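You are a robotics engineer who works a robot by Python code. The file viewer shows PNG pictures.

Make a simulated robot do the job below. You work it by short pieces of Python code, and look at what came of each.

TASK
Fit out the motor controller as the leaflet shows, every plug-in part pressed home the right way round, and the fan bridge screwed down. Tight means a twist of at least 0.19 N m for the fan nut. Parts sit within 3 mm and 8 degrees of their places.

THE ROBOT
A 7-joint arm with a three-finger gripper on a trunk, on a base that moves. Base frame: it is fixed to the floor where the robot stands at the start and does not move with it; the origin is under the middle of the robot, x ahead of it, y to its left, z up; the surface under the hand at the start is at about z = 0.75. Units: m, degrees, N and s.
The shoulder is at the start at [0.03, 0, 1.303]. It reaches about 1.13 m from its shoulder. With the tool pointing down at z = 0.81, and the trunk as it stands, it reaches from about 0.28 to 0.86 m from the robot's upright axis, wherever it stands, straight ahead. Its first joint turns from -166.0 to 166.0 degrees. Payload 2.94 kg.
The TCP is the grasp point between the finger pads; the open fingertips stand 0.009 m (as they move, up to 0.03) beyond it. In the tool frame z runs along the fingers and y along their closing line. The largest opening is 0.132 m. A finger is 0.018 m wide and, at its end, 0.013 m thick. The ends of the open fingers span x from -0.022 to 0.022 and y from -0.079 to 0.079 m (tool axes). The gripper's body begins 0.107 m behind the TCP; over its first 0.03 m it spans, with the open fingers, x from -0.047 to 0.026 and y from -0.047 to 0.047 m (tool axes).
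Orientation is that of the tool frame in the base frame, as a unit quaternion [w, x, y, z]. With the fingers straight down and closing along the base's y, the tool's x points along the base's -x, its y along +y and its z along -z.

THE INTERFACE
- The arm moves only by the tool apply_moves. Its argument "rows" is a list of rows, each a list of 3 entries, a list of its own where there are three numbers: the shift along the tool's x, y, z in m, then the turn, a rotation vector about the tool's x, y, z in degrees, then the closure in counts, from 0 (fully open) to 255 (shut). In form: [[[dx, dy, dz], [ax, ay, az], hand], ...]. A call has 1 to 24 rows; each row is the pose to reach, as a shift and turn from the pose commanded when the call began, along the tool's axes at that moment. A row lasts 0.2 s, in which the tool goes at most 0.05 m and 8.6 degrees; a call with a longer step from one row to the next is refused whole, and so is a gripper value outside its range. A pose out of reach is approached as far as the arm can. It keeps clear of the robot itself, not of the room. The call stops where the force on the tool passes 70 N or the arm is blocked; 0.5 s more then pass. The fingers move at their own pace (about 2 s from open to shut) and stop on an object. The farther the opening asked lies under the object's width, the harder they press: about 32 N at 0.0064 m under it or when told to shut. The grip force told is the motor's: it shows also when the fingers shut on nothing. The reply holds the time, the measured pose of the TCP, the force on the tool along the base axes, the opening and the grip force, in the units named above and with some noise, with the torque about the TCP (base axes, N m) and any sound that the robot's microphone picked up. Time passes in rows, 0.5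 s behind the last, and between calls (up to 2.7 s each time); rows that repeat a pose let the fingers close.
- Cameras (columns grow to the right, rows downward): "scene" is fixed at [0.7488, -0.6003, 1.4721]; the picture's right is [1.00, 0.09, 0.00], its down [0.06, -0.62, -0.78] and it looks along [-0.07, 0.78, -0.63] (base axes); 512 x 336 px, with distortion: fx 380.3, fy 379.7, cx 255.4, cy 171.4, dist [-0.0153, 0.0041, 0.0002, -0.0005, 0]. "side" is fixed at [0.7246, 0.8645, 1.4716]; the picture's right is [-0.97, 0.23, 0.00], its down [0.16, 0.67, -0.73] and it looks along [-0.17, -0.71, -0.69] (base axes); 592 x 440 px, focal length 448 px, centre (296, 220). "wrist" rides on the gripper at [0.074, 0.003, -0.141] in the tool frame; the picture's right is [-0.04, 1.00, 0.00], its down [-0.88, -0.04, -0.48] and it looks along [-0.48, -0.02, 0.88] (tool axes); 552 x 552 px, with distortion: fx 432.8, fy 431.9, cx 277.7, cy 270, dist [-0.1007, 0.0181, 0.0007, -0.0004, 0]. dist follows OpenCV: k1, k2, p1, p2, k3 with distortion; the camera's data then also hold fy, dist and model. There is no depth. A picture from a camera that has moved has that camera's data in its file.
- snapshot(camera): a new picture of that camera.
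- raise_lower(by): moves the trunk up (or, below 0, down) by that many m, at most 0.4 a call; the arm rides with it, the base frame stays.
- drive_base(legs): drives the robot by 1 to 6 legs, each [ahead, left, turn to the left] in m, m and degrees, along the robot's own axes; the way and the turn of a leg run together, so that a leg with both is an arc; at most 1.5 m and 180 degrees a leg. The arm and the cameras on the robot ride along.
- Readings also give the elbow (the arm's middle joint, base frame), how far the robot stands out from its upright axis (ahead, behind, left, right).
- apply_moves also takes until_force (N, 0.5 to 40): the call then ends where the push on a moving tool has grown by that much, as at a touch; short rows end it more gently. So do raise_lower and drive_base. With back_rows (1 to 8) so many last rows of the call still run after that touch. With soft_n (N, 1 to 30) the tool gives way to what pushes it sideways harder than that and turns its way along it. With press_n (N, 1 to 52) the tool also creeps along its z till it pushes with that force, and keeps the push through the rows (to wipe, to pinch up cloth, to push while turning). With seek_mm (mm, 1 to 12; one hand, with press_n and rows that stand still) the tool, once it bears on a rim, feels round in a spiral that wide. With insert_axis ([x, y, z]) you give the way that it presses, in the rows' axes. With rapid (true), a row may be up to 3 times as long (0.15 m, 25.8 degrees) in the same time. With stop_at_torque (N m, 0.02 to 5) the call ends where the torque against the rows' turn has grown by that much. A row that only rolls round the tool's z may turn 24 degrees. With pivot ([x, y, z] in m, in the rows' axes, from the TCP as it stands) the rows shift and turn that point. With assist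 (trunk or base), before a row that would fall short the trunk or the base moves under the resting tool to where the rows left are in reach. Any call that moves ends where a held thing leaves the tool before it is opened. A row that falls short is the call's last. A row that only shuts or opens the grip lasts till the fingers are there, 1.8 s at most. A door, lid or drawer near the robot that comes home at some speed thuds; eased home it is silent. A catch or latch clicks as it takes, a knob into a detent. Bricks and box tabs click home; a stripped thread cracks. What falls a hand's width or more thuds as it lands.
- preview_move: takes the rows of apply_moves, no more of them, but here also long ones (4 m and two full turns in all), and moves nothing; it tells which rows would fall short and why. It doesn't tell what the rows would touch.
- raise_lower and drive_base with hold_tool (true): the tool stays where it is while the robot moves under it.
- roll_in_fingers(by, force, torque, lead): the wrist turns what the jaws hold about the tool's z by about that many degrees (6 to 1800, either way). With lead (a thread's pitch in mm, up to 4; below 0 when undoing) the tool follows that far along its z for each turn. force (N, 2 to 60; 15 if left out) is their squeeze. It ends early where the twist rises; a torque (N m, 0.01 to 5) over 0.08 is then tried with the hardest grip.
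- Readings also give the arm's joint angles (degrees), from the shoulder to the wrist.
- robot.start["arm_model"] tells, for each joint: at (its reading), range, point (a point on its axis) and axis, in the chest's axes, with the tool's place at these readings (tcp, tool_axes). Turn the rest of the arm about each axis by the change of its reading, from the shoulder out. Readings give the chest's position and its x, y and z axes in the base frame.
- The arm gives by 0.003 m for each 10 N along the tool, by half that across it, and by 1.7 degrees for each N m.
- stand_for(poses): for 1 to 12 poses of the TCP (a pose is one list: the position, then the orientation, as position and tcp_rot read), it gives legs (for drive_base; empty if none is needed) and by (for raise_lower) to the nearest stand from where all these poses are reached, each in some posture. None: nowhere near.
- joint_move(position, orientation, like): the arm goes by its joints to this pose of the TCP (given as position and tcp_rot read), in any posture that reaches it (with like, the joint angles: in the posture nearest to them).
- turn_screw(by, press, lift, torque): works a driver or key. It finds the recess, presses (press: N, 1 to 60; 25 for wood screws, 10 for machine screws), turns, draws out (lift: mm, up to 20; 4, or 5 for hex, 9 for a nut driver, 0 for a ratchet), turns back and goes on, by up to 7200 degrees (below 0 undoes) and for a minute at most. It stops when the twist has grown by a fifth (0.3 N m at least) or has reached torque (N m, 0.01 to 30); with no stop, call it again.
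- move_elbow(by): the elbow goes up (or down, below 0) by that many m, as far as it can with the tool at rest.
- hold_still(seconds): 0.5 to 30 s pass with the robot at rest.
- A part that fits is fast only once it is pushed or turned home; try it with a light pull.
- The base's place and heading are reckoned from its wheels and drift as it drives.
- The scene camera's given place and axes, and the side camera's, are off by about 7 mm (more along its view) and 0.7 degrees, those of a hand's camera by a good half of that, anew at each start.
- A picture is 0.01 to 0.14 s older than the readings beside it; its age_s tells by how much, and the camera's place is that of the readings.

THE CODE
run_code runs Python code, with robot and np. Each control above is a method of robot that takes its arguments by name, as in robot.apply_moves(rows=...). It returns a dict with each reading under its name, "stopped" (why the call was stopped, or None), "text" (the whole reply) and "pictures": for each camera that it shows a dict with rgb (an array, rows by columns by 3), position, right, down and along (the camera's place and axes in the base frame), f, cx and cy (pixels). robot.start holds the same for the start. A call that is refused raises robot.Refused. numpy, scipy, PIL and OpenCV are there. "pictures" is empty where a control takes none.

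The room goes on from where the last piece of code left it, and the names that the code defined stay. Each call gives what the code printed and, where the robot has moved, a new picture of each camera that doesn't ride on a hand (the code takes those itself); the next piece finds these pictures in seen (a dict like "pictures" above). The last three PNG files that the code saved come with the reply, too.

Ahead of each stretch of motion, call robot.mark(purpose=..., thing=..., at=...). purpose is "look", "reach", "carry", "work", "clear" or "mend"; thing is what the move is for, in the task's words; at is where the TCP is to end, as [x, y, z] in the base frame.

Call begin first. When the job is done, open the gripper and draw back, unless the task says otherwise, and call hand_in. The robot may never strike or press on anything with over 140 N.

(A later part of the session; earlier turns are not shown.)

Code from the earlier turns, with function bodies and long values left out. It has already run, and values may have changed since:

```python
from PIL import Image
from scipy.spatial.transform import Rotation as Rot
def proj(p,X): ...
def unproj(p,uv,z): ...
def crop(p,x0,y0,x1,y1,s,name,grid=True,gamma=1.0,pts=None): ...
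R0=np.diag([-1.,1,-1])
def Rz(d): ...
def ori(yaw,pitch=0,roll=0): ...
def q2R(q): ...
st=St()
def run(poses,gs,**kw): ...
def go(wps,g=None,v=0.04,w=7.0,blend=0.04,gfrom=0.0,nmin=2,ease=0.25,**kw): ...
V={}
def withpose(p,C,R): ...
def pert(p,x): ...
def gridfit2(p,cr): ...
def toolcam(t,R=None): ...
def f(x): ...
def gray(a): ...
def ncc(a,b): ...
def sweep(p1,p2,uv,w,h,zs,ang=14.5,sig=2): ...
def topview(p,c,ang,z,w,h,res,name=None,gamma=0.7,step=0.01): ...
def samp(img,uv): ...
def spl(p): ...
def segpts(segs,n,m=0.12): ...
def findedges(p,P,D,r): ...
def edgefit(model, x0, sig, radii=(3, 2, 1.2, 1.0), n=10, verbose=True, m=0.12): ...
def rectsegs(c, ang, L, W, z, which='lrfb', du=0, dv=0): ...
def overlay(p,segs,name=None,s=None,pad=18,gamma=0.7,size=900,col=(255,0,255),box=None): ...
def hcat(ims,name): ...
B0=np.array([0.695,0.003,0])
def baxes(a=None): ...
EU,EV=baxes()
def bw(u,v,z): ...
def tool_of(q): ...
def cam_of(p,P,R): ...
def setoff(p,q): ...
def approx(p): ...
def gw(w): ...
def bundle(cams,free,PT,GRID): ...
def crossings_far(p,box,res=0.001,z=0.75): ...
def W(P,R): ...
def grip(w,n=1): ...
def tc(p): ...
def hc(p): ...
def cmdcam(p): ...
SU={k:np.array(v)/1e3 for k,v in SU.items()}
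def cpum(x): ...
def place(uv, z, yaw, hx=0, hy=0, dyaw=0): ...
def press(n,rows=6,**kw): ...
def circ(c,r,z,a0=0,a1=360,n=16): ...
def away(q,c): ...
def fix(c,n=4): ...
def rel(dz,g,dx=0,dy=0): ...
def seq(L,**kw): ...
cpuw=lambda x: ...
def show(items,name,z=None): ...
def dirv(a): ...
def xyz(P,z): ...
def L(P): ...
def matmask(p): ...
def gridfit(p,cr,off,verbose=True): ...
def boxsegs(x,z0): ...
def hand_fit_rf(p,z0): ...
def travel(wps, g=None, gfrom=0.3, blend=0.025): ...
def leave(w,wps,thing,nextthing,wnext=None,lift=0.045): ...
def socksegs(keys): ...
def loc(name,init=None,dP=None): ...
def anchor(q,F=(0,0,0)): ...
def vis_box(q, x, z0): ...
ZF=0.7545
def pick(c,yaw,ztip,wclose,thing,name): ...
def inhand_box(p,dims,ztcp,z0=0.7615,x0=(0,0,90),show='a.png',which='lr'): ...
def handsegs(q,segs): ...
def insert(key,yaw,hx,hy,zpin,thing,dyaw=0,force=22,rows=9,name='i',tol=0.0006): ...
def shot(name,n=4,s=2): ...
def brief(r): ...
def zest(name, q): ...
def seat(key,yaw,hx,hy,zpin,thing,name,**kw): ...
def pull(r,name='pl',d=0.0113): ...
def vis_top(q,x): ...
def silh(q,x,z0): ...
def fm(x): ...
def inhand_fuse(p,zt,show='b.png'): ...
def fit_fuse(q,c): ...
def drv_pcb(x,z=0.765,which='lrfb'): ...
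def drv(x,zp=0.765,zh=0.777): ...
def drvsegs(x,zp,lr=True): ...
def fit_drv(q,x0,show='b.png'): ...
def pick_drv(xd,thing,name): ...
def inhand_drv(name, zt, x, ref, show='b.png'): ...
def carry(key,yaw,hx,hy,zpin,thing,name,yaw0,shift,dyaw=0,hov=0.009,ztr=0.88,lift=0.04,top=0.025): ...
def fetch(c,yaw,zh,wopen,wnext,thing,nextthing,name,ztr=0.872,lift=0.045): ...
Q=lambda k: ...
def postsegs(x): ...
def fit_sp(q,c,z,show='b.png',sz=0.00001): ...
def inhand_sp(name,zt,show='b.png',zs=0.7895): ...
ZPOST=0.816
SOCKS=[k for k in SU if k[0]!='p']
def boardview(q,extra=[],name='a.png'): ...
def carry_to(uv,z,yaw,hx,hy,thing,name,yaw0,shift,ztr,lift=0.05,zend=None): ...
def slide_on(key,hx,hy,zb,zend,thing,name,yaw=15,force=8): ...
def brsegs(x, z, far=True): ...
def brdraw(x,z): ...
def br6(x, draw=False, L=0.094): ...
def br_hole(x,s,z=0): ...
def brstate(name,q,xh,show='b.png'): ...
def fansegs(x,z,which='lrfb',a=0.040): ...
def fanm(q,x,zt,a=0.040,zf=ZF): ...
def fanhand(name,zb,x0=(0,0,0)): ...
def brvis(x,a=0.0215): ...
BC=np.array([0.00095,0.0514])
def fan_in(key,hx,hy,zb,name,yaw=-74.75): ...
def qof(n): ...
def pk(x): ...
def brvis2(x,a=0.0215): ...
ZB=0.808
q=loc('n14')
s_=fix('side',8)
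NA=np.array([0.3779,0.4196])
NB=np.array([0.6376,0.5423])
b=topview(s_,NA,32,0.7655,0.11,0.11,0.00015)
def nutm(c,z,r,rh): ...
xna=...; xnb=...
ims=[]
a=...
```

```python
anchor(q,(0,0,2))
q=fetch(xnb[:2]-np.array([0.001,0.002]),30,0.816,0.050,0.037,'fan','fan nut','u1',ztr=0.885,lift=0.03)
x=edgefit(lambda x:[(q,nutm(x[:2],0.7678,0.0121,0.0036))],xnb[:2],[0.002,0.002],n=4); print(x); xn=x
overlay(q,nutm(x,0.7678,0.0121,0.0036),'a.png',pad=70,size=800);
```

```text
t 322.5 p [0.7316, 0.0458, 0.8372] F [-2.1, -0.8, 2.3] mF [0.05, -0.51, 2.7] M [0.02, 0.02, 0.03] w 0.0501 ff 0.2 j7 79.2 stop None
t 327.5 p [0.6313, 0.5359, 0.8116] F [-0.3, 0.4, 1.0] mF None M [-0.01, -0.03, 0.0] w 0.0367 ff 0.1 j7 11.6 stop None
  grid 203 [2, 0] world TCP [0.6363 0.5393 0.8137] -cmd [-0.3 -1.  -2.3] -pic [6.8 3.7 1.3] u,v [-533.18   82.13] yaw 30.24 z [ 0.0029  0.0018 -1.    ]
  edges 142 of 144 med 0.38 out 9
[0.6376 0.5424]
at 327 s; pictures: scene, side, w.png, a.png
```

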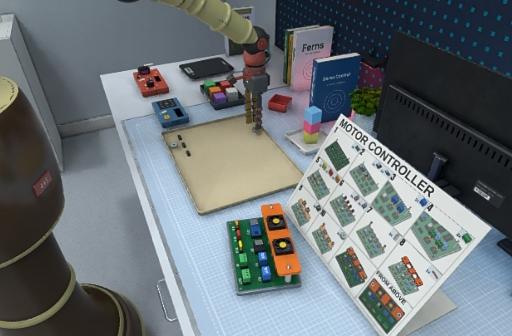

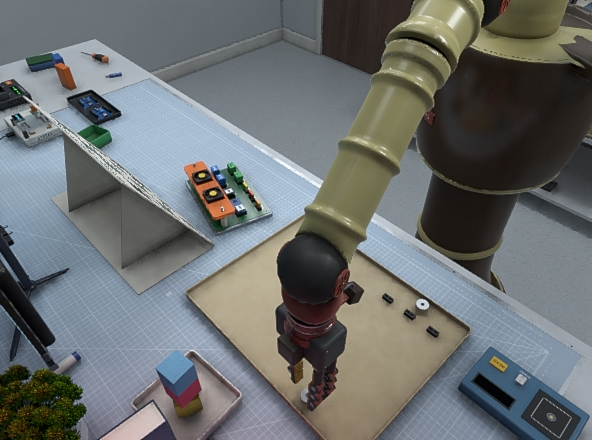

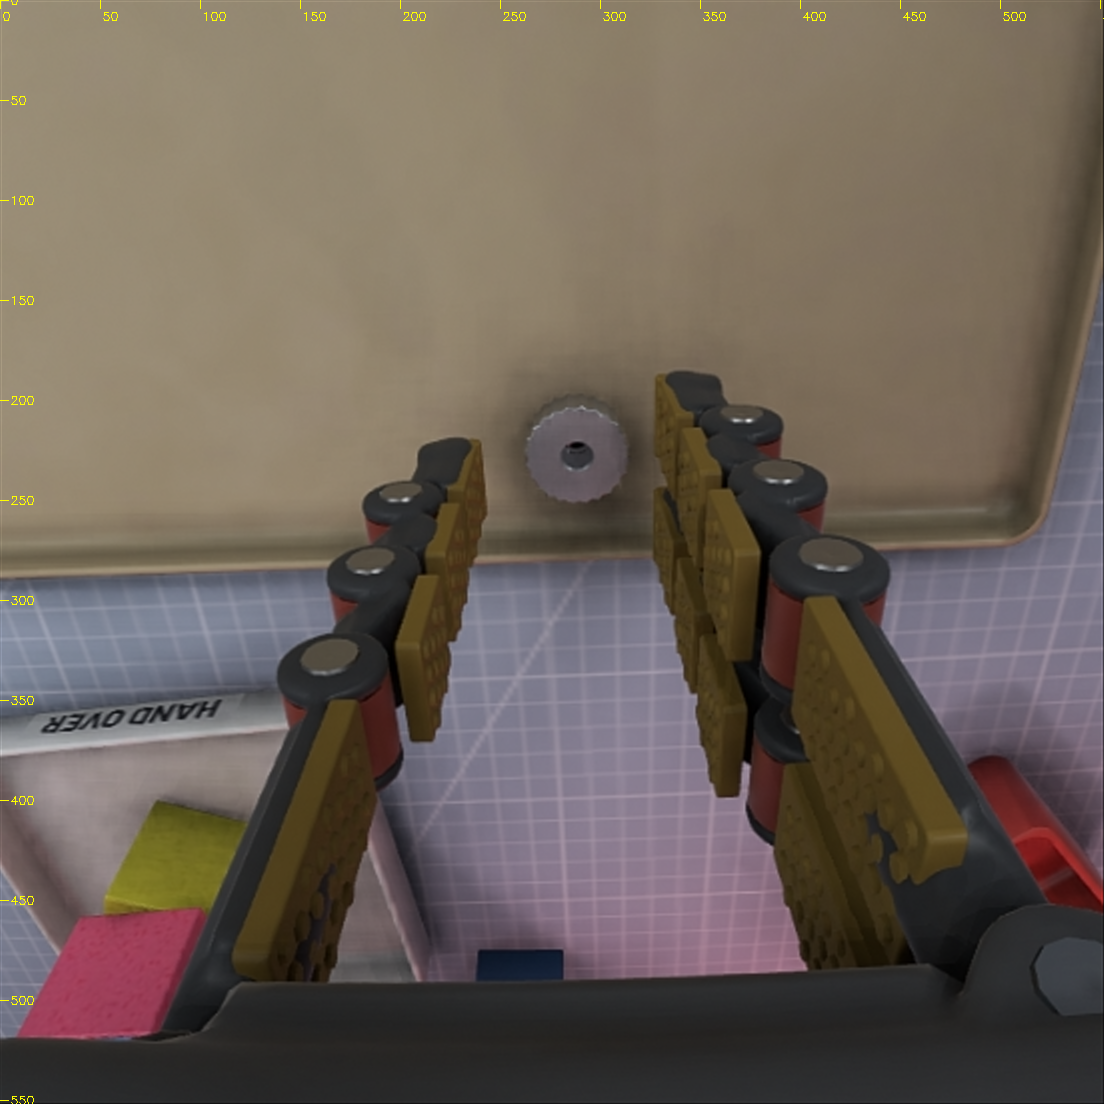

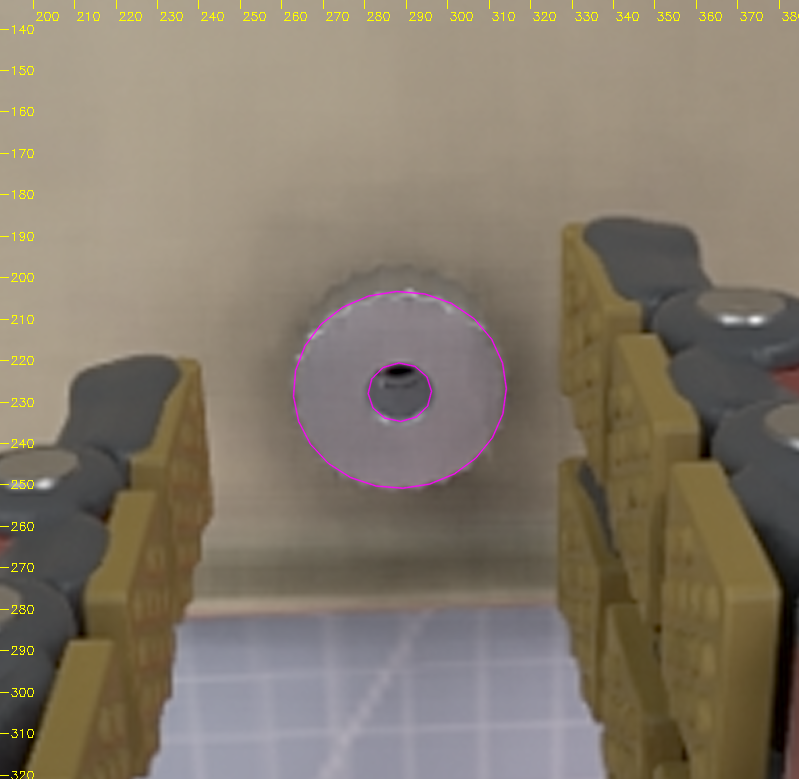

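```python
pr=unproj(q,np.array([[260,279.0],[320,277.8]]),0.764); dr=(pr[:,:2]-xn)@np.array([np.cos(np.radians(30)),np.sin(np.radians(30))]); print(dr)
anchor(q); print(st.shift); sh1=st.shift.copy()
if dr.min()>0.0245:
    r,q=pick(xn-np.array([0.0007,0.0002]),30,0.7603,0.015,'fan nut','u2'); st.yaw=30
    zt=zest('u2',q); zbN=ZF-zt; ztN=0.7678-zt
    h=hc(V['u2']); xh=edgefit(lambda x:[(h,nutm(x[:2],ztN,0.0121,0.0036))],[0,0],[0.002,0.002],n=4); print(xh*1e3,zbN,ztN)
    overlay(h,nutm(xh,ztN,0.0121,0.0036),'a.png',pad=50,size=800)
```

```text
[0.0294 0.0299]
[-0.0003 -0.001  -0.0023]
t 328.9 p [0.6295, 0.5396, 0.7903] F [0.6, -0.3, -0.1] mF None M [0.01, 0.01, 0.0] w 0.0367 ff 0.1 j7 12.2 stop None
t 330.5 p [0.6317, 0.5387, 0.7892] F [-0.2, -0.6, 0.7] mF [-0.04, -0.18, 0.08] M [0.01, 0.03, 0.02] w 0.024 ff 30.4 j7 12.2 stop None
  grid 166 [2, 0] world TCP [0.6373 0.5426 0.7925] -cmd [0.5 0.4 0.4] -pic [4.7 4.4 1.3] u,v [-536.14   83.97] yaw 29.74 z [-0.0046 -0.0063 -1.    ]
  z estimates [0.7921 0.7938 0.7925]
  edges 142 of 144 med 0.39 out 30
[0.3069 0.4574] -0.038156766747694415 -0.024856766747694325
at 331 s; pictures: scene, side, a.png
```

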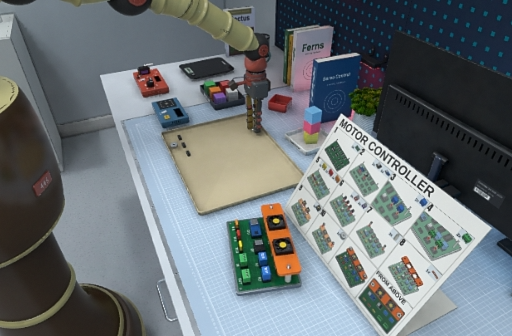

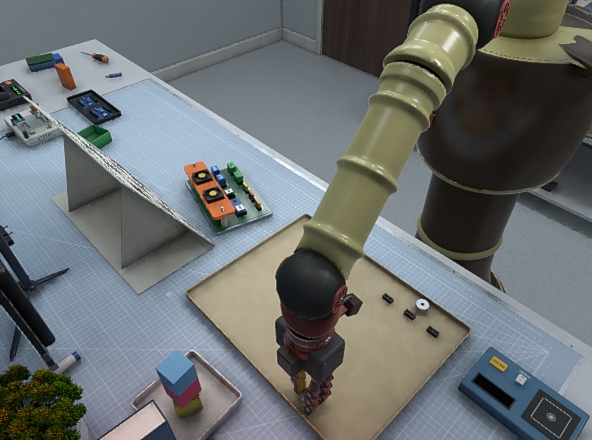

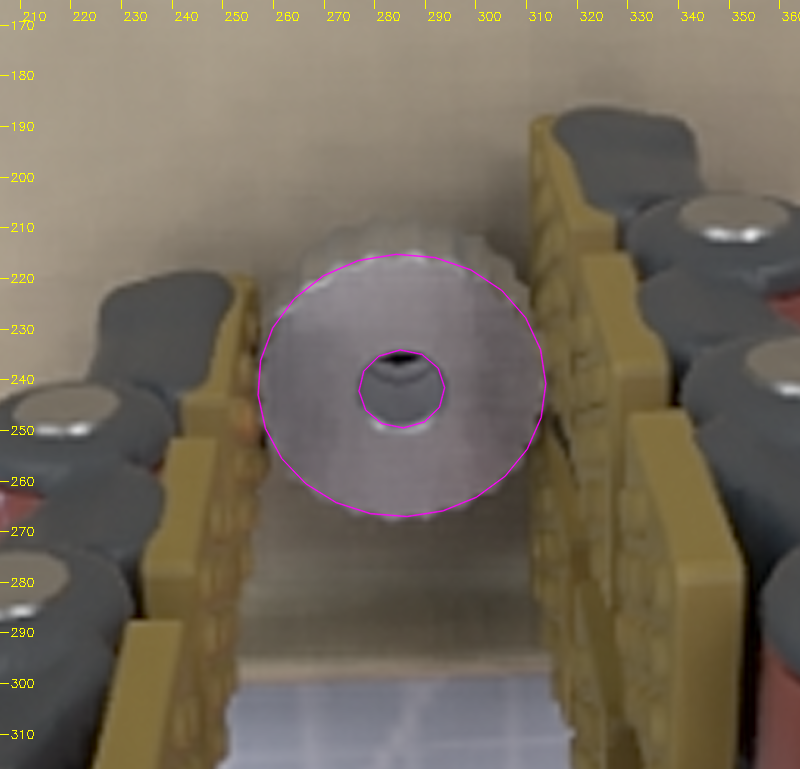

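```python
anchor(q); hx,hy=0.0002,0.00045
r,q=carry_to(SU['pL'],0.865,105,hx,hy,'fan nut','u3',st.yaw,np.array([0.0005,0.001,0]),0.892,zend=0.852)
overlay(q,circ(bw(*SU['pL'],0),0.002,ZPOST),'a.png',box=(150,60,420,330),size=1000);
```

```text
t 334.4 p [0.7166, 0.1035, 0.8596] F [-0.1, 0.2, -0.9] mF None M [-0.01, -0.04, -0.03] w 0.024 ff 31.0 j7 -96.7 stop None
  grid 229 [2, 0] world TCP [0.7207 0.107  0.8639] -cmd [-0.2  1.  -1.1] -pic [5.  2.7 2.5] u,v [-93.82  51.75] yaw 105.08 z [-0.0031 -0.0005 -1.    ]
at 334 s; pictures: scene, side, a.png
```

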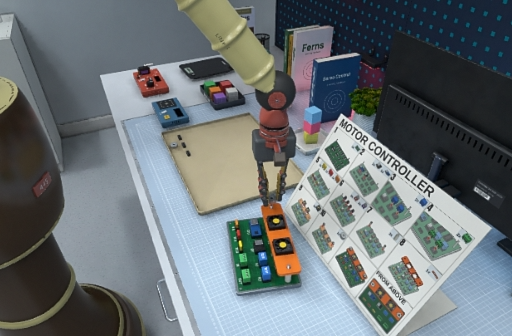

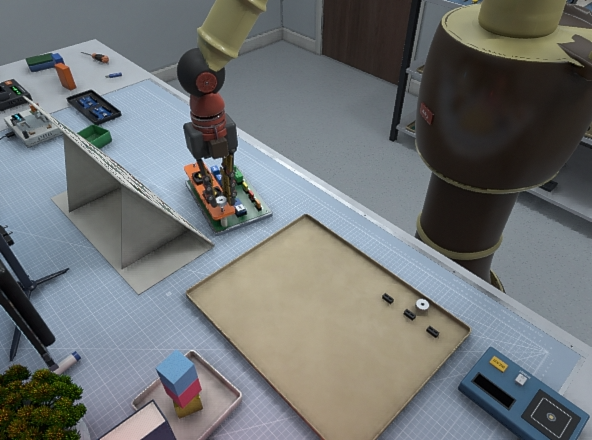

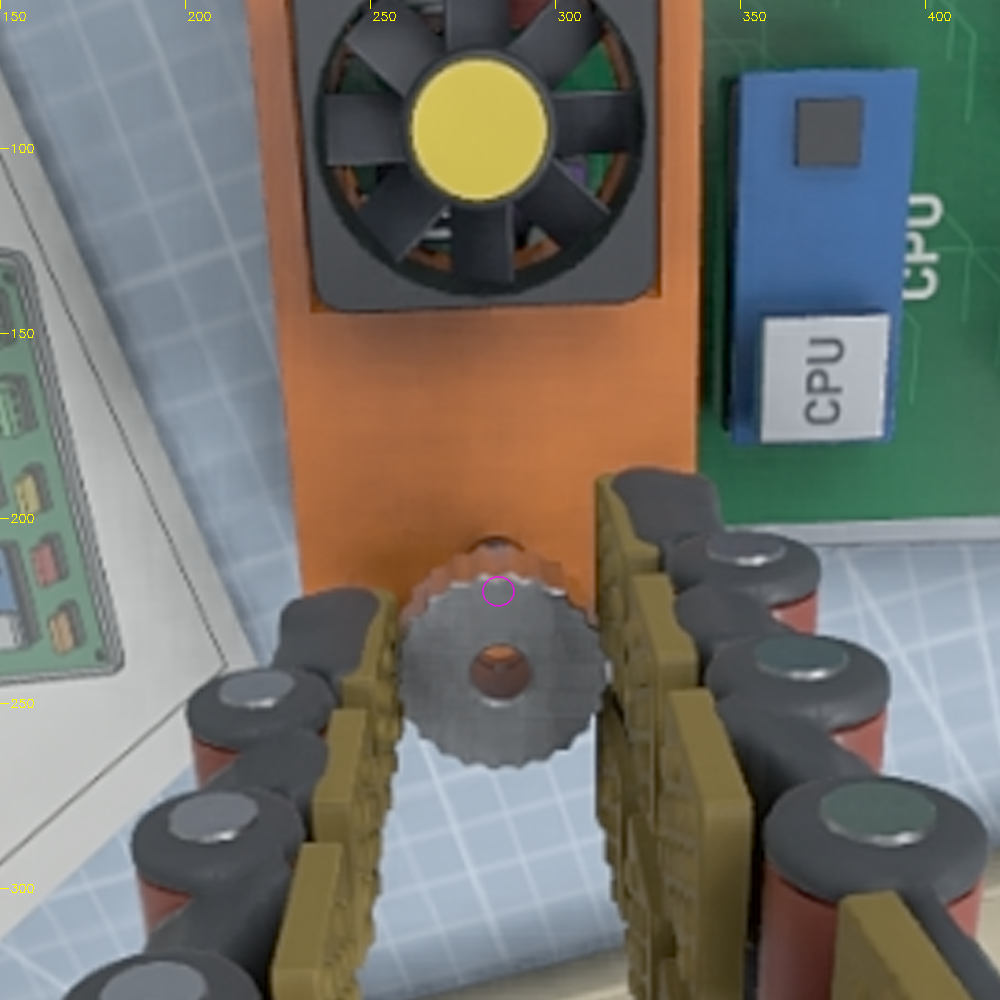

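```python
h=hc(V['u3']); xh=edgefit(lambda x:[(h,nutm(x[:2],ztN,0.0121,0.0036))],[0,0],[0.002,0.002],n=4); print(xh*1e3)
def nut_on(key,hx,hy,zb,name,yaw):
    a=place(SU[key],ZPOST-zb+0.002,yaw,hx,hy)
    robot.mark(purpose='carry',thing='fan nut',at=L(xyz(a[0],ZPOST-0.002-zb)))
    go([(a[0]+[-0.0003,0,0.002],a[1]),(a[0]+[-0.0003,0,0],a[1])],v=0.004,blend=0.002)
    shot(name+'a',s=0); q=loc(name+'a'); P,R=tool_of(q)
    e=(P+R@R0.T@[hx,hy,zb]-bw(*SU[key],0))[:2]; print('  error mm',np.round(e*1e3,2))
    anchor(q)
    if np.linalg.norm(e)>0.0012:
        run([(xyz(a[0],st.p[2]),a[1])],[st.g]); shot(name+'b',s=0); q=loc(name+'b'); P,R=tool_of(q)
        e=(P+R@R0.T@[hx,hy,zb]-bw(*SU[key],0))[:2]; print('  error mm',np.round(e*1e3,2))
    tg=a[0]+[-0.0003,0,0]
    r=go([(xyz(tg,st.p[2]-0.001),a[1]),(xyz(tg,ZB-0.002-zb),a[1])],v=0.002,blend=0.001,ease=0.2,until_force=4)
    shot(name,s=0); q=loc(name); P,R=tool_of(q); print('  lower end at %.4f'%(P[2]+zb),'error mm',np.round((P+R@R0.T@[hx,hy,zb]-bw(*SU[key],0))[:2]*1e3,2)); return r,q
anchor(q); zbN=-0.038
r,q=nut_on('pL',hx,hy,zbN,'u4',105); print(r['text'])
overlay(q,circ(bw(*SU['pL'],0),0.002,ZPOST),'a.png',box=(210,160,360,310),size=800);
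```

```text
edges 143 of 144 med 0.32 out 11
[0.329  0.3614]
t 335.2 p [0.7154, 0.1014, 0.8527] F [0.1, 0.4, -0.2] mF None M [-0.02, 0.02, -0.03] w 0.024 ff 30.5 j7 -96.7 stop None
  grid 219 [2, 0] world TCP [0.72   0.1054 0.8567] -cmd [-0.6 -0.6  0.7] -pic [4.1 2.8 1.5] u,v [-92.45  50.62] yaw 105.05 z [ 0.0059 -0.0005 -1.    ]
  error mm [-0.68 -0.62]
t 337.0 p [0.7165, 0.1033, 0.8473] F [-0.1, 0.7, -0.5] mF None M [0.01, 0.08, -0.03] w 0.024 ff 31.1 j7 -96.7 stop stopped in row 6: the force on the tool changed by as much as was asked; the commanded pose now lies on the row's line, as far along as the tool got
  grid 203 [2, 0] world TCP [0.7205 0.1058 0.85  ] -cmd [4.  2.5 2.7] -pic [4.7 2.6 2.1] u,v [-92.7  51.2] yaw 105.02 z [ 0.0048 -0.0001 -1.    ]
  lower end at 0.8120 error mm [-0.23 -0.21]
time_s: 337.0
position: [0.7165, 0.1033, 0.8473]
tcp_rot: [-0.003, 0.794, -0.608, 0.003]
contact_force: [-0.1, 0.7, -0.5]
moment: [0.01, 0.08, -0.03]
gripper_width: 0.024
finger_force: 31.1
joint angles: [-8.4, 52.6, 29.9, 60.8, 0.1, 35.9, -96.7]
elbow: [0.4277, 0.0583, 1.4277]
joints allow a turn about the tool's z of: [270.0, -70.0]
trunk travel left (down, up): [-0.367, 0.173]
robot x, y, heading: [0.0006, -0.0015, 0.2]
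stands out: [0.772, 0.27, 0.278, 0.27]
chest position: [0.0084, 0.0021, 1.3026]
chest axes: [[1.0, 0.0, -0.0064], [0.0, 1.0, -0.002], [0.0064, 0.002, 1.0]]
stopped in row 6: the force on the tool changed by as much as was asked; the commanded pose now lies on the row's line, as far along as the tool got
at 337 s; pictures: scene, side, a.png
```

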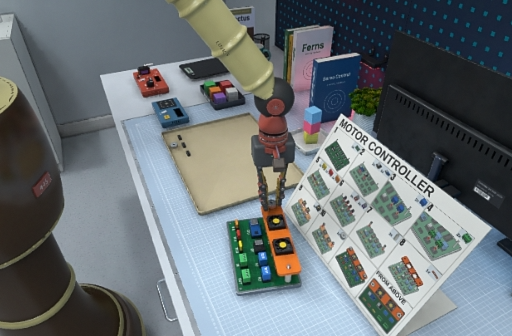

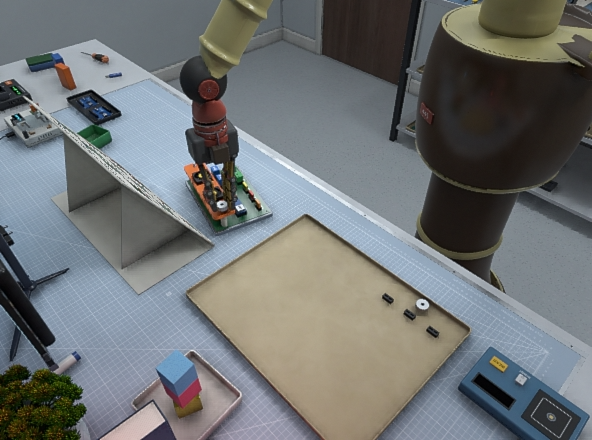

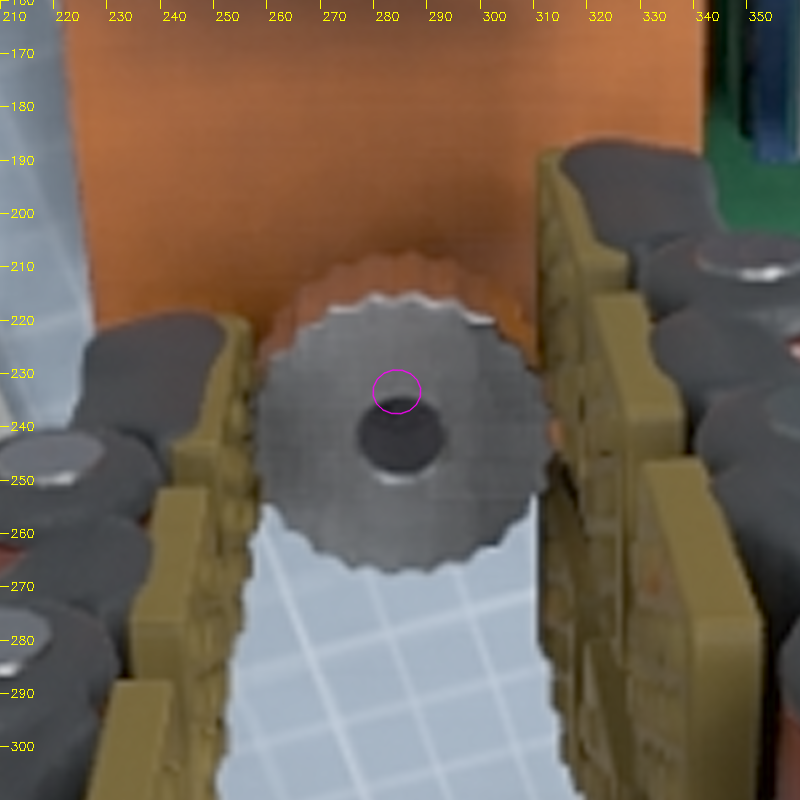

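```python
anchor(q); P0=st.p.copy()
robot.mark(purpose='work',thing='fan nut',at=L(xyz(P0,ZB-zbN)))
ps=[(P0.copy(),ori(105-a)) for a in (0,10,28,46,64,80,90,90)]
r=run(ps,[st.g]*len(ps),press_n=4,stop_at_torque=0.12); print(r['text'])
shot('u5',s=0); q=loc('u5'); P,R=tool_of(q); print('  lower end at %.4f'%(P[2]+zbN))
h=hc(V['u5']); print(edgefit(lambda x:[(h,nutm(x[:2],x[2],0.0121,0.0036))],[0,0,ztN],[0.002,0.002,0.002],n=4)*1e3)
crop(V['u5'],150,100,420,370,3,'a.png');
```

```text
t 339.2 p [0.7165, 0.1017, 0.8467] F [-3.0, -2.3, 4.0] mF None M [-0.09, 0.04, -0.02] w 0.024 ff 31.4 j7 -7.0 stop None
time_s: 339.2
position: [0.7165, 0.1017, 0.8467]
tcp_rot: [-0.002, -0.133, 0.991, 0.0]
contact_force: [-3.0, -2.3, 4.0]
moment: [-0.09, 0.04, -0.02]
gripper_width: 0.024
finger_force: 31.4
joint angles: [-8.4, 53.3, 29.3, 60.3, 0.1, 37.0, -7.0]
elbow: [0.4332, 0.0606, 1.4248]
joints allow a turn about the tool's z of: [180.0, -160.0]
trunk travel left (down, up): [-0.367, 0.173]
robot x, y, heading: [0.0006, -0.0015, 0.2]
stands out: [0.775, 0.27, 0.277, 0.27]
chest position: [0.0081, 0.0023, 1.3023]
chest axes: [[1.0, -0.0001, -0.0056], [0.0001, 1.0, -0.0014], [0.0057, 0.0014, 1.0]]
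  grid 176 [2, 0] world TCP [0.7201 0.1054 0.8497] -cmd [3.6 3.7 3. ] -pic [4.4 2.3 2.3] u,v [-92.44  50.79] yaw 15.54 z [-0.0044  0.0007 -1.    ]
  lower end at 0.8117
  edges 142 of 144 med 0.41 out 14
[ -0.1895   0.4328 -23.4035]
at 339 s; pictures: scene, side, a.png
```

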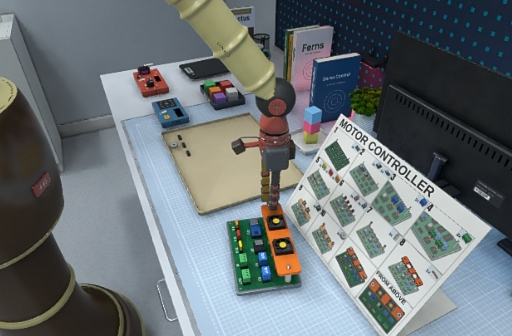

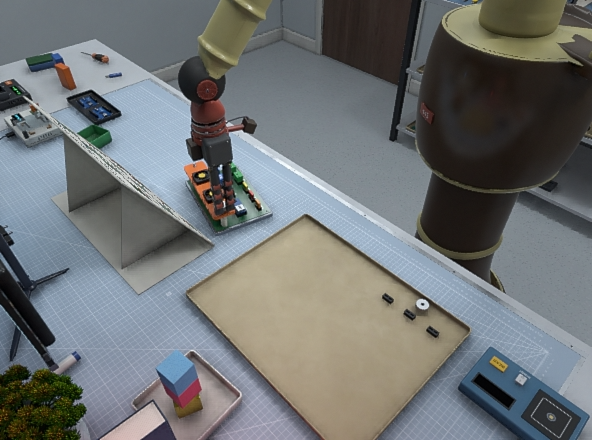

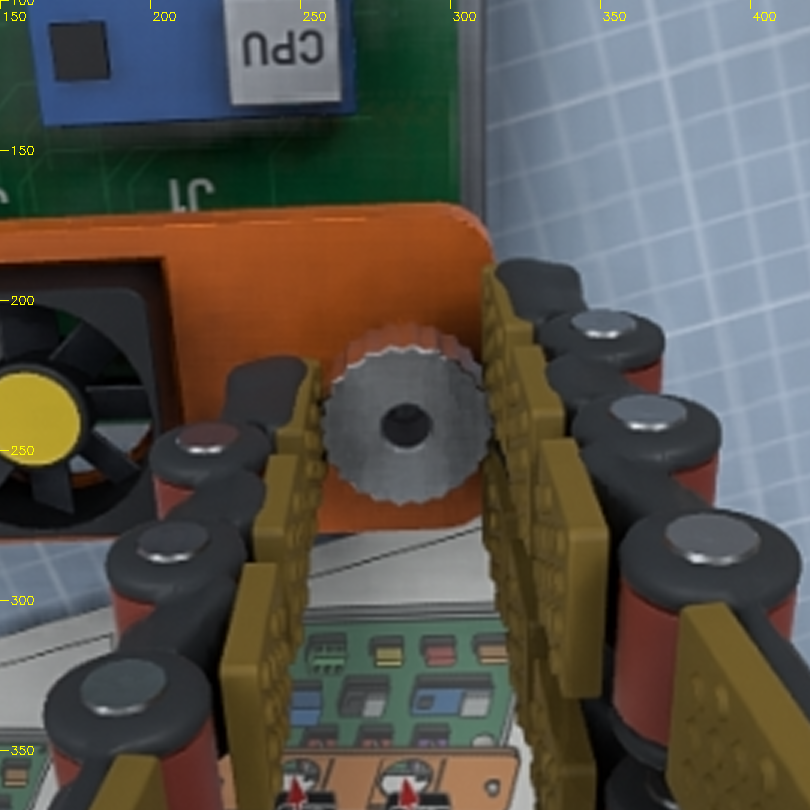

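```python
robot.mark(purpose='work',thing='fan nut',at=L(xyz(P,ZB-zbN)))
r=robot.roll_in_fingers(by=720,force=15,torque=0.26,lead=1.0); print(r['text'])
st.p=np.array(r['position']); st.R=q2R(r['tcp_rot'])
shot('u6',s=0); q=loc('u6'); P,R=tool_of(q)
def nutz(q,key,z0):
    c=bw(*SU[key],0)
    x=edgefit(lambda x:[(q,nutm(x[:2],x[2],0.0121,0.0036))],[c[0],c[1],z0],[0.0003,0.0003,0.003],n=4); print('nut top',x[2],'off',np.round((x[:2]-c[:2])*1e3,2)); return x
nutz(qof('u5'),'pL',0.825)
x=nutz(q,'pL',0.823)
overlay(q,nutm(x[:2],x[2],0.0121,0.0036),'a.png',box=(150,100,420,370),s=3);
```

```text
time_s: 384.2
position: [0.7159, 0.1015, 0.8452]
tcp_rot: [-0.006, -0.132, 0.991, 0.002]
contact_force: [0.5, 0.1, -0.2]
mean force: [-0.45, 0.35, -0.06]
moment: [0.0, 0.02, 0.01]
gripper_width: 0.0355
finger_force: 0.1
joint angles: [-8.1, 53.5, 29.2, 60.2, 0.8, 37.4, -7.7]
elbow: [0.4329, 0.0537, 1.4208]
trunk travel left (down, up): [-0.367, 0.173]
robot x, y, heading: [0.0006, -0.0015, 0.2]
stands out: [0.777, 0.27, 0.278, 0.27]
chest position: [0.0088, 0.0032, 1.303]
chest axes: [[1.0, 0.0, -0.0065], [0.0, 1.0, -0.0018], [0.0065, 0.0018, 1.0]]
fingers rolled: 720.0
strokes: 6
  grid 145 [2, 0] world TCP [0.7196 0.1046 0.8487] -cmd [3.7 3.1 3.5] -pic [3.1 3.1 2.3] u,v [-91.76  50.03] yaw 15.24 z [-0.0148  0.0077 -0.9999]
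  edges 142 of 144 med 0.42 out 17
nut top 0.8262406519975728 off [-0.63 -0.27]
  edges 144 of 144 med 0.29 out 6
nut top 0.8247494547187912 off [-0.8  -0.47]
at 384 s; pictures: scene, side, a.png
```

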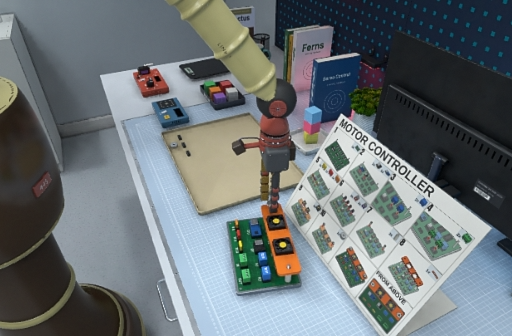

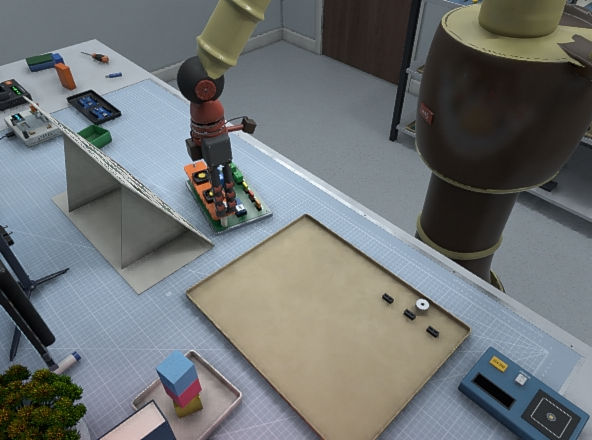

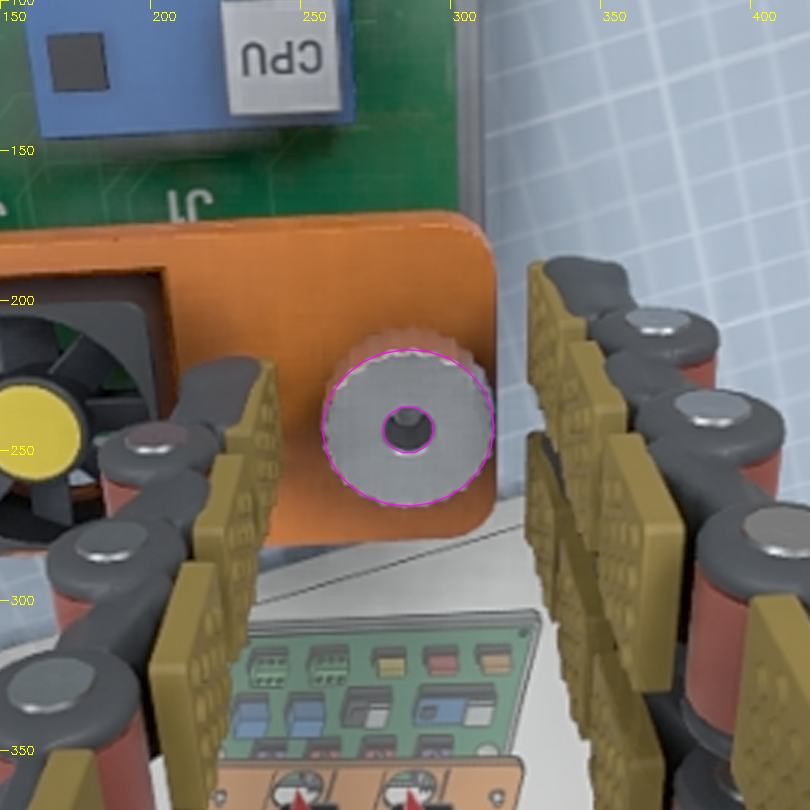

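```python
robot.mark(purpose='work',thing='fan nut',at=L(xyz(P,ZB-zbN)))
r=robot.roll_in_fingers(by=1200,force=15,torque=0.26,lead=1.0); print(r['text'])
st.p=np.array(r['position']); st.R=q2R(r['tcp_rot'])
shot('u7',s=0); q=loc('u7'); P,R=tool_of(q)
x=nutz(q,'pL',0.822)
overlay(q,nutm(x[:2],x[2],0.0121,0.0036),'a.png',box=(100,60,450,400),s=3);
```

```text
time_s: 428.1
position: [0.7162, 0.1023, 0.844]
tcp_rot: [-0.014, 0.429, 0.903, -0.005]
contact_force: [0.0, -0.9, -0.5]
mean force: [-0.21, 0.04, -0.07]
moment: [-0.01, 0.0, 0.0]
gripper_width: 0.0355
finger_force: 0.0
joint angles: [-8.1, 54.6, 28.4, 59.4, 0.9, 38.9, 58.2]
elbow: [0.4325, 0.0566, 1.4181]
trunk travel left (down, up): [-0.367, 0.173]
robot x, y, heading: [0.0006, -0.0015, 0.2]
stands out: [0.782, 0.27, 0.278, 0.27]
chest position: [0.0089, 0.0033, 1.303]
chest axes: [[1.0, 0.0, -0.0066], [0.0, 1.0, -0.0018], [0.0066, 0.0018, 1.0]]
fingers rolled: 649.0
strokes: 6
stopped: the twist at the wrist rose to the torque asked for
  grid 434 [2, 0] world TCP [0.7204 0.1059 0.8463] -cmd [4.2 3.6 2.3] -pic [3.3 5.1 1.7] u,v [-92.83  51.18] yaw -50.85 z [-0.0278  0.0068 -0.9996]
  edges 144 of 144 med 0.34 out 17
nut top 0.8220305256822437 off [-0.4   0.03]
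at 428 s; pictures: scene, side, a.png
```

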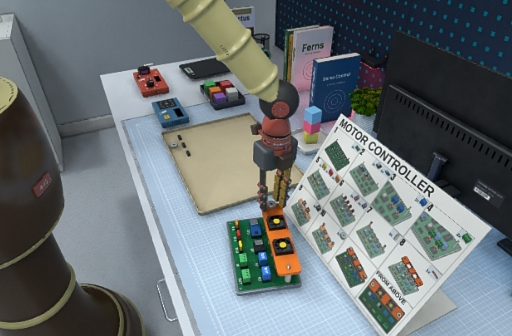

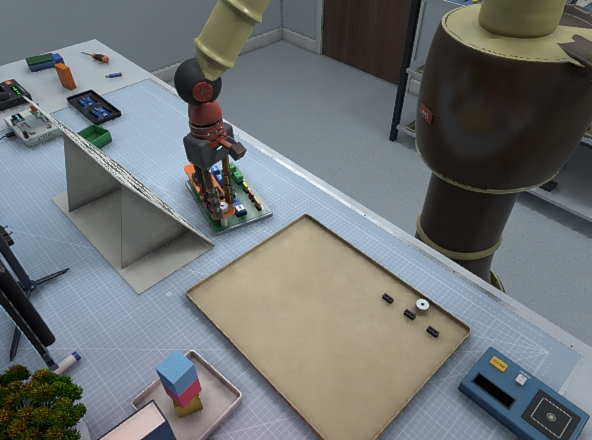

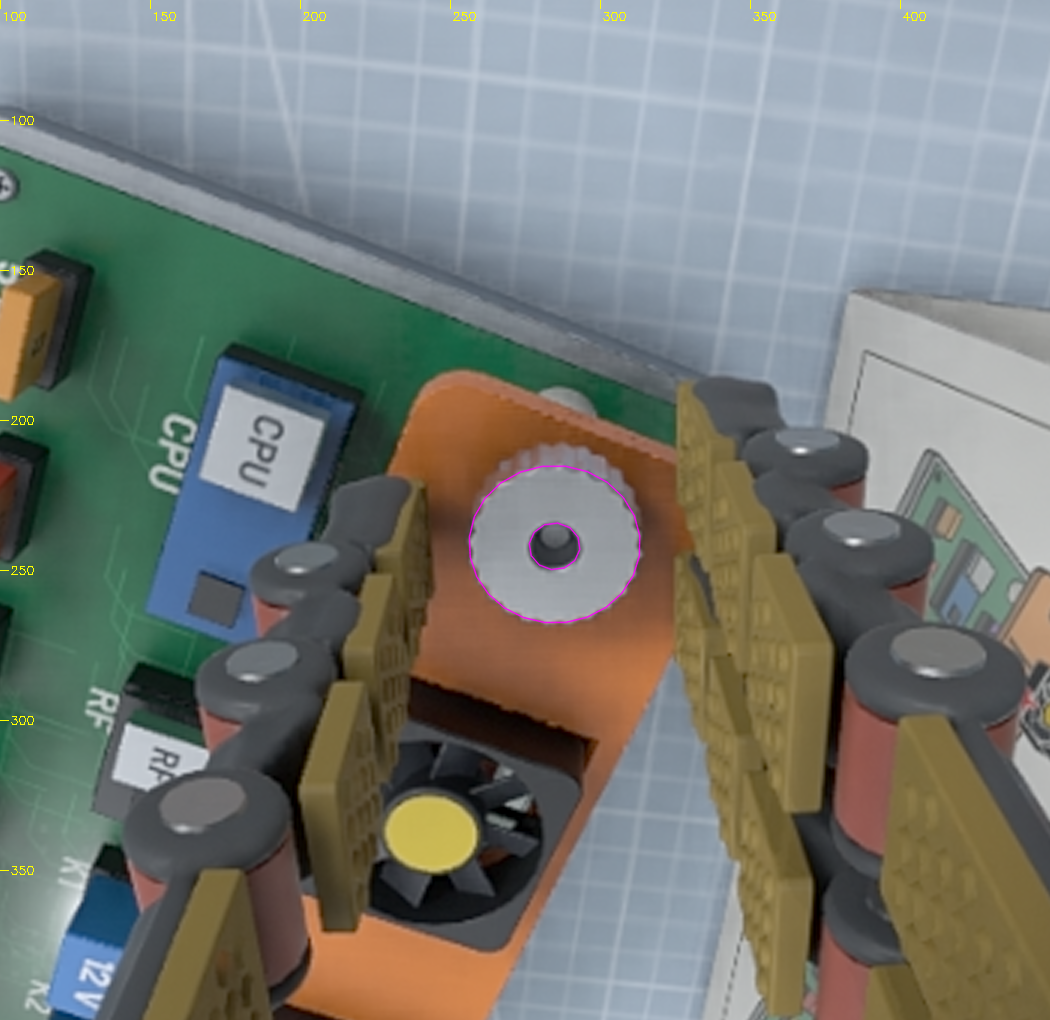

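```python
def brpart(x):
    R=Rot.from_euler('z',x[2],degrees=True).as_matrix(); P=lambda s,t,z=0:np.array([x[0],x[1],0.808])+R@[s,t,z]
    return [(P(-0.108,-0.016),P(-0.108,0.016)),(P(-0.075,0.026),P(-0.03,0.026)),(P(-0.03,0.026),P(0.02,0.026))]
x=edgefit(lambda x:[(q,brpart(x))],list(bw(BC[0],BC[1],0)[:2])+[-75],[0.002,0.002,1]); print(x,(xyz(x,0)-B0)@EU,(xyz(x,0)-B0)@EV)
overlay(q,brpart(x)+socksegs(SOCKS),'a.png',box=(0,60,450,480),s=2.4);
anchor(q); st.g=gw(0.0355); st.yaw=-50.85
P0=st.p.copy(); c=xyz(xna[:2]-np.array([0.001,0.002]),0.816); yaw=18; w=[(P0+[0,0,0.03],st.R.copy())]
for t,s in ((0.1,0.08),(0.5,0.55),(0.92,0.97)): w.append((xyz(P0+t*(c-P0),0.885),ori(st.yaw+s*(yaw-st.yaw))))
w.append((c,ori(yaw)))
robot.mark(purpose='reach',thing='fan nut',at=L(xyz(c,0.792)))
r=travel(w); st.yaw=yaw
shot('u8'); q=loc('u8',dP=np.array([0.0052,0.003,0.0022]))
```

```text
edges 30 of 30 med 0.12 out 0
[  0.745    0.0149 -74.9983] 0.001424923654619707 0.05134626960967445
t 432.7 p [0.372, 0.4128, 0.8127] F [-1.0, 0.4, -0.8] mF None M [-0.01, 0.02, -0.04] w 0.0355 ff 0.1 j7 32.7 stop None
  grid 182 [2, 0] world TCP [0.3775 0.4186 0.8146] -cmd [ 0.8  0.7 -1.4] -pic [5.9 4.  2.1] u,v [-483.61 -199.11] yaw 18.23 z [-0.002  -0.0007 -1.    ]
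at 433 s; pictures: scene, side, a.png, w.png
```

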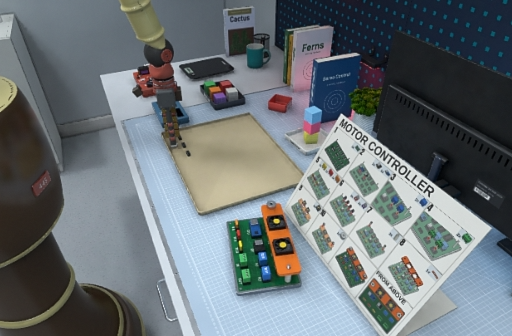

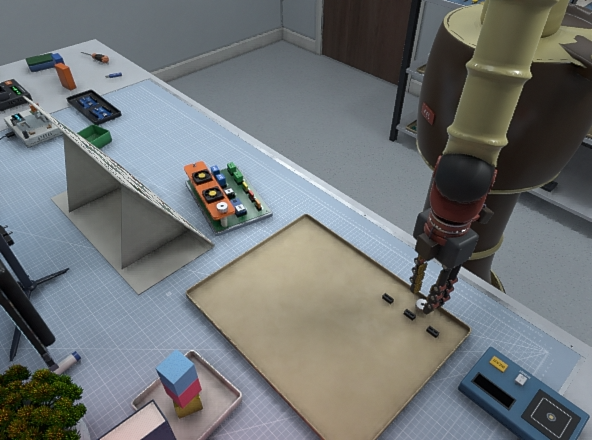

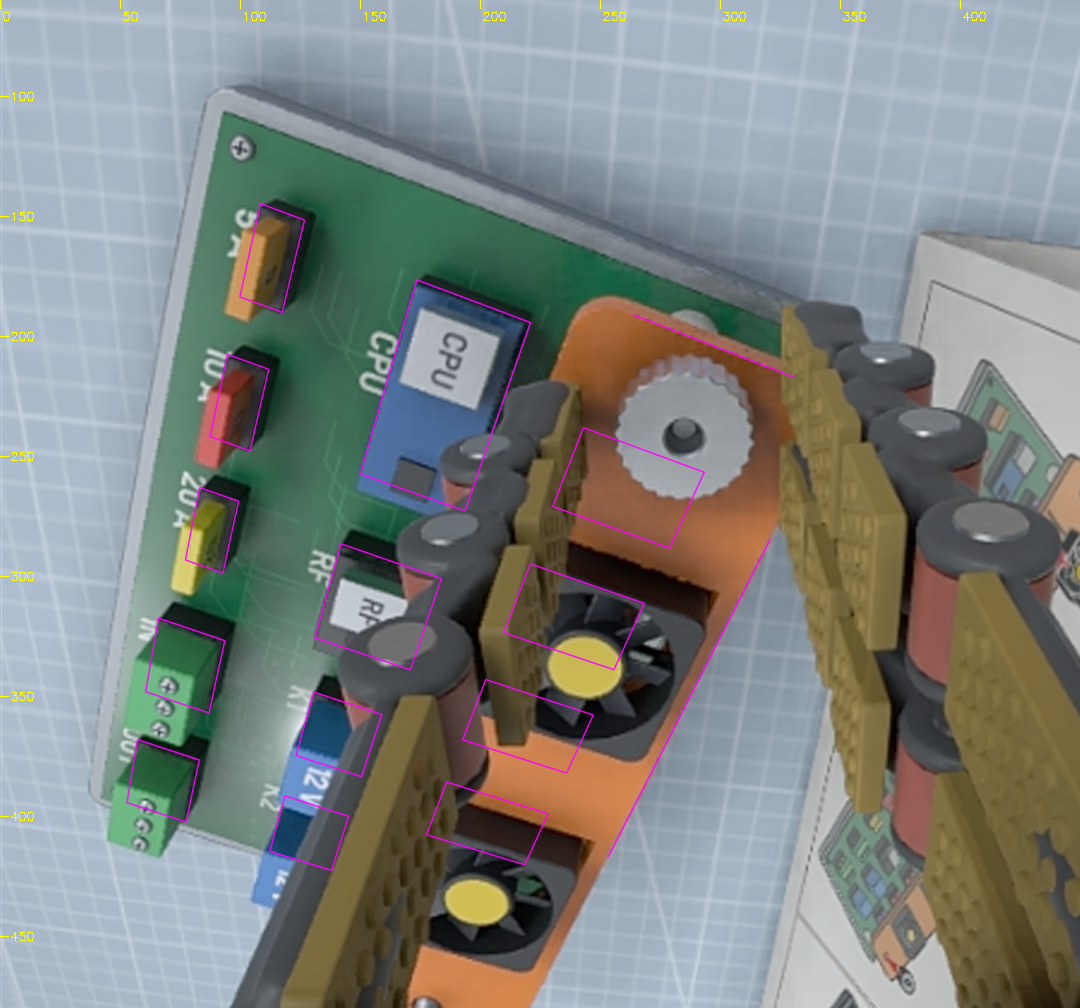

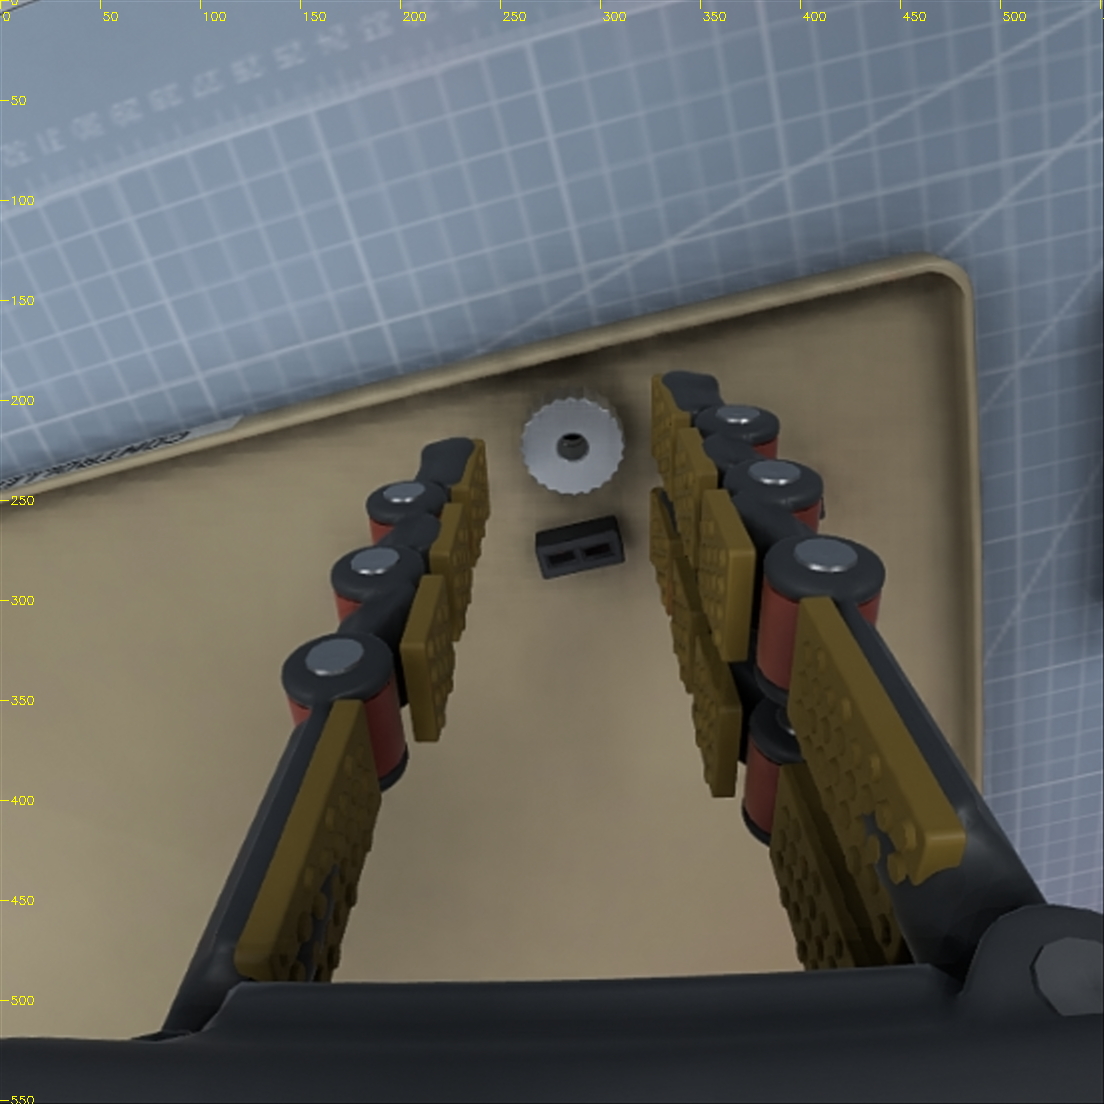

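```python
xn=edgefit(lambda x:[(q,nutm(x[:2],0.7678,0.0121,0.0036))],xna[:2],[0.002,0.002],n=4); print(xn)
def foot(c,yaw,w,z):
    S=[]
    for x0,x1,sg in ((-0.022,-0.004,1),(0.004,0.022,1),(-0.009,0.009,-1)):
        pts=[xyz(c,z)+Rz(yaw)@[a,sg*b,0] for a,b in ((x0,w/2),(x1,w/2),(x1,w/2+0.013),(x0,w/2+0.013))]
        S+=[(pts[i],pts[(i+1)%4]) for i in range(4)]
    return S
overlay(q,nutm(xn,0.7678,0.0121,0.0036)+foot(xn,15,0.0355,0.764)+foot(xn,15,0.024,0.764),'a.png',pad=25,size=900);
```

```text
edges 144 of 144 med 0.29 out 14
[0.3777 0.4198]
at 433 s; pictures: a.png
```

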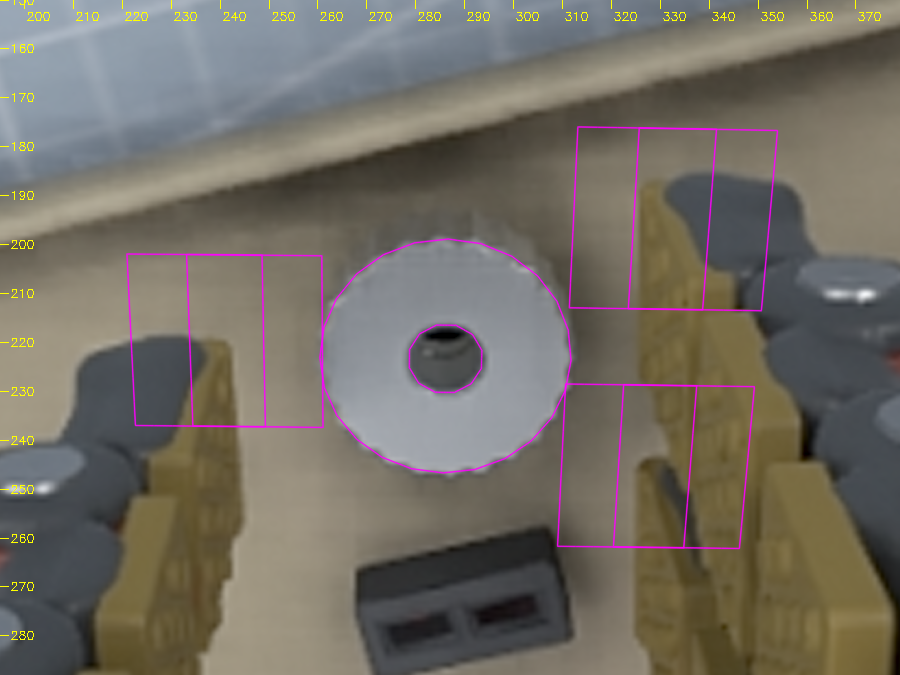

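```python
anchor(q); print(st.shift); sh1=st.shift.copy()
r,q=pick(xn-np.array([0.0004,0.0001]),17,0.7603,0.015,'fan nut','u9'); st.yaw=17
zt=zest('u9',q); zbN=ZF-zt; ztN=0.7678-zt
h=hc(V['u9']); xh=edgefit(lambda x:[(h,nutm(x[:2],ztN,0.0121,0.0036))],[0,0],[0.002,0.002],n=4); print(xh*1e3,zbN,ztN)
overlay(h,nutm(xh,ztN,0.0121,0.0036),'a.png',pad=50,size=800);
```

```text
[ 0.0008  0.0007 -0.0014]
t 434.0 p [0.3726, 0.4141, 0.79] F [0.4, -0.7, -0.4] mF None M [0.04, 0.01, 0.01] w 0.0355 ff 0.1 j7 33.9 stop None
t 435.2 p [0.3726, 0.4141, 0.7903] F [0.0, -0.2, -0.2] mF [-0.07, -0.03, -0.14] M [-0.01, -0.01, 0.0] w 0.0235 ff 25.9 j7 33.9 stop None
  grid 143 [2, 0] world TCP [0.3771 0.4196 0.7929] -cmd [-0.2 -0.1  0.8] -pic [5.2 5.7 2.4] u,v [-484.64 -199.26] yaw 17.06 z [ 0.0003 -0.0009 -1.    ]
  z estimates [0.7921 0.7931 0.7929]
  edges 142 of 144 med 0.30 out 13
[0.7523 0.3636] -0.038273779984888345 -0.024973779984888256
at 435 s; pictures: scene, side, a.png
```

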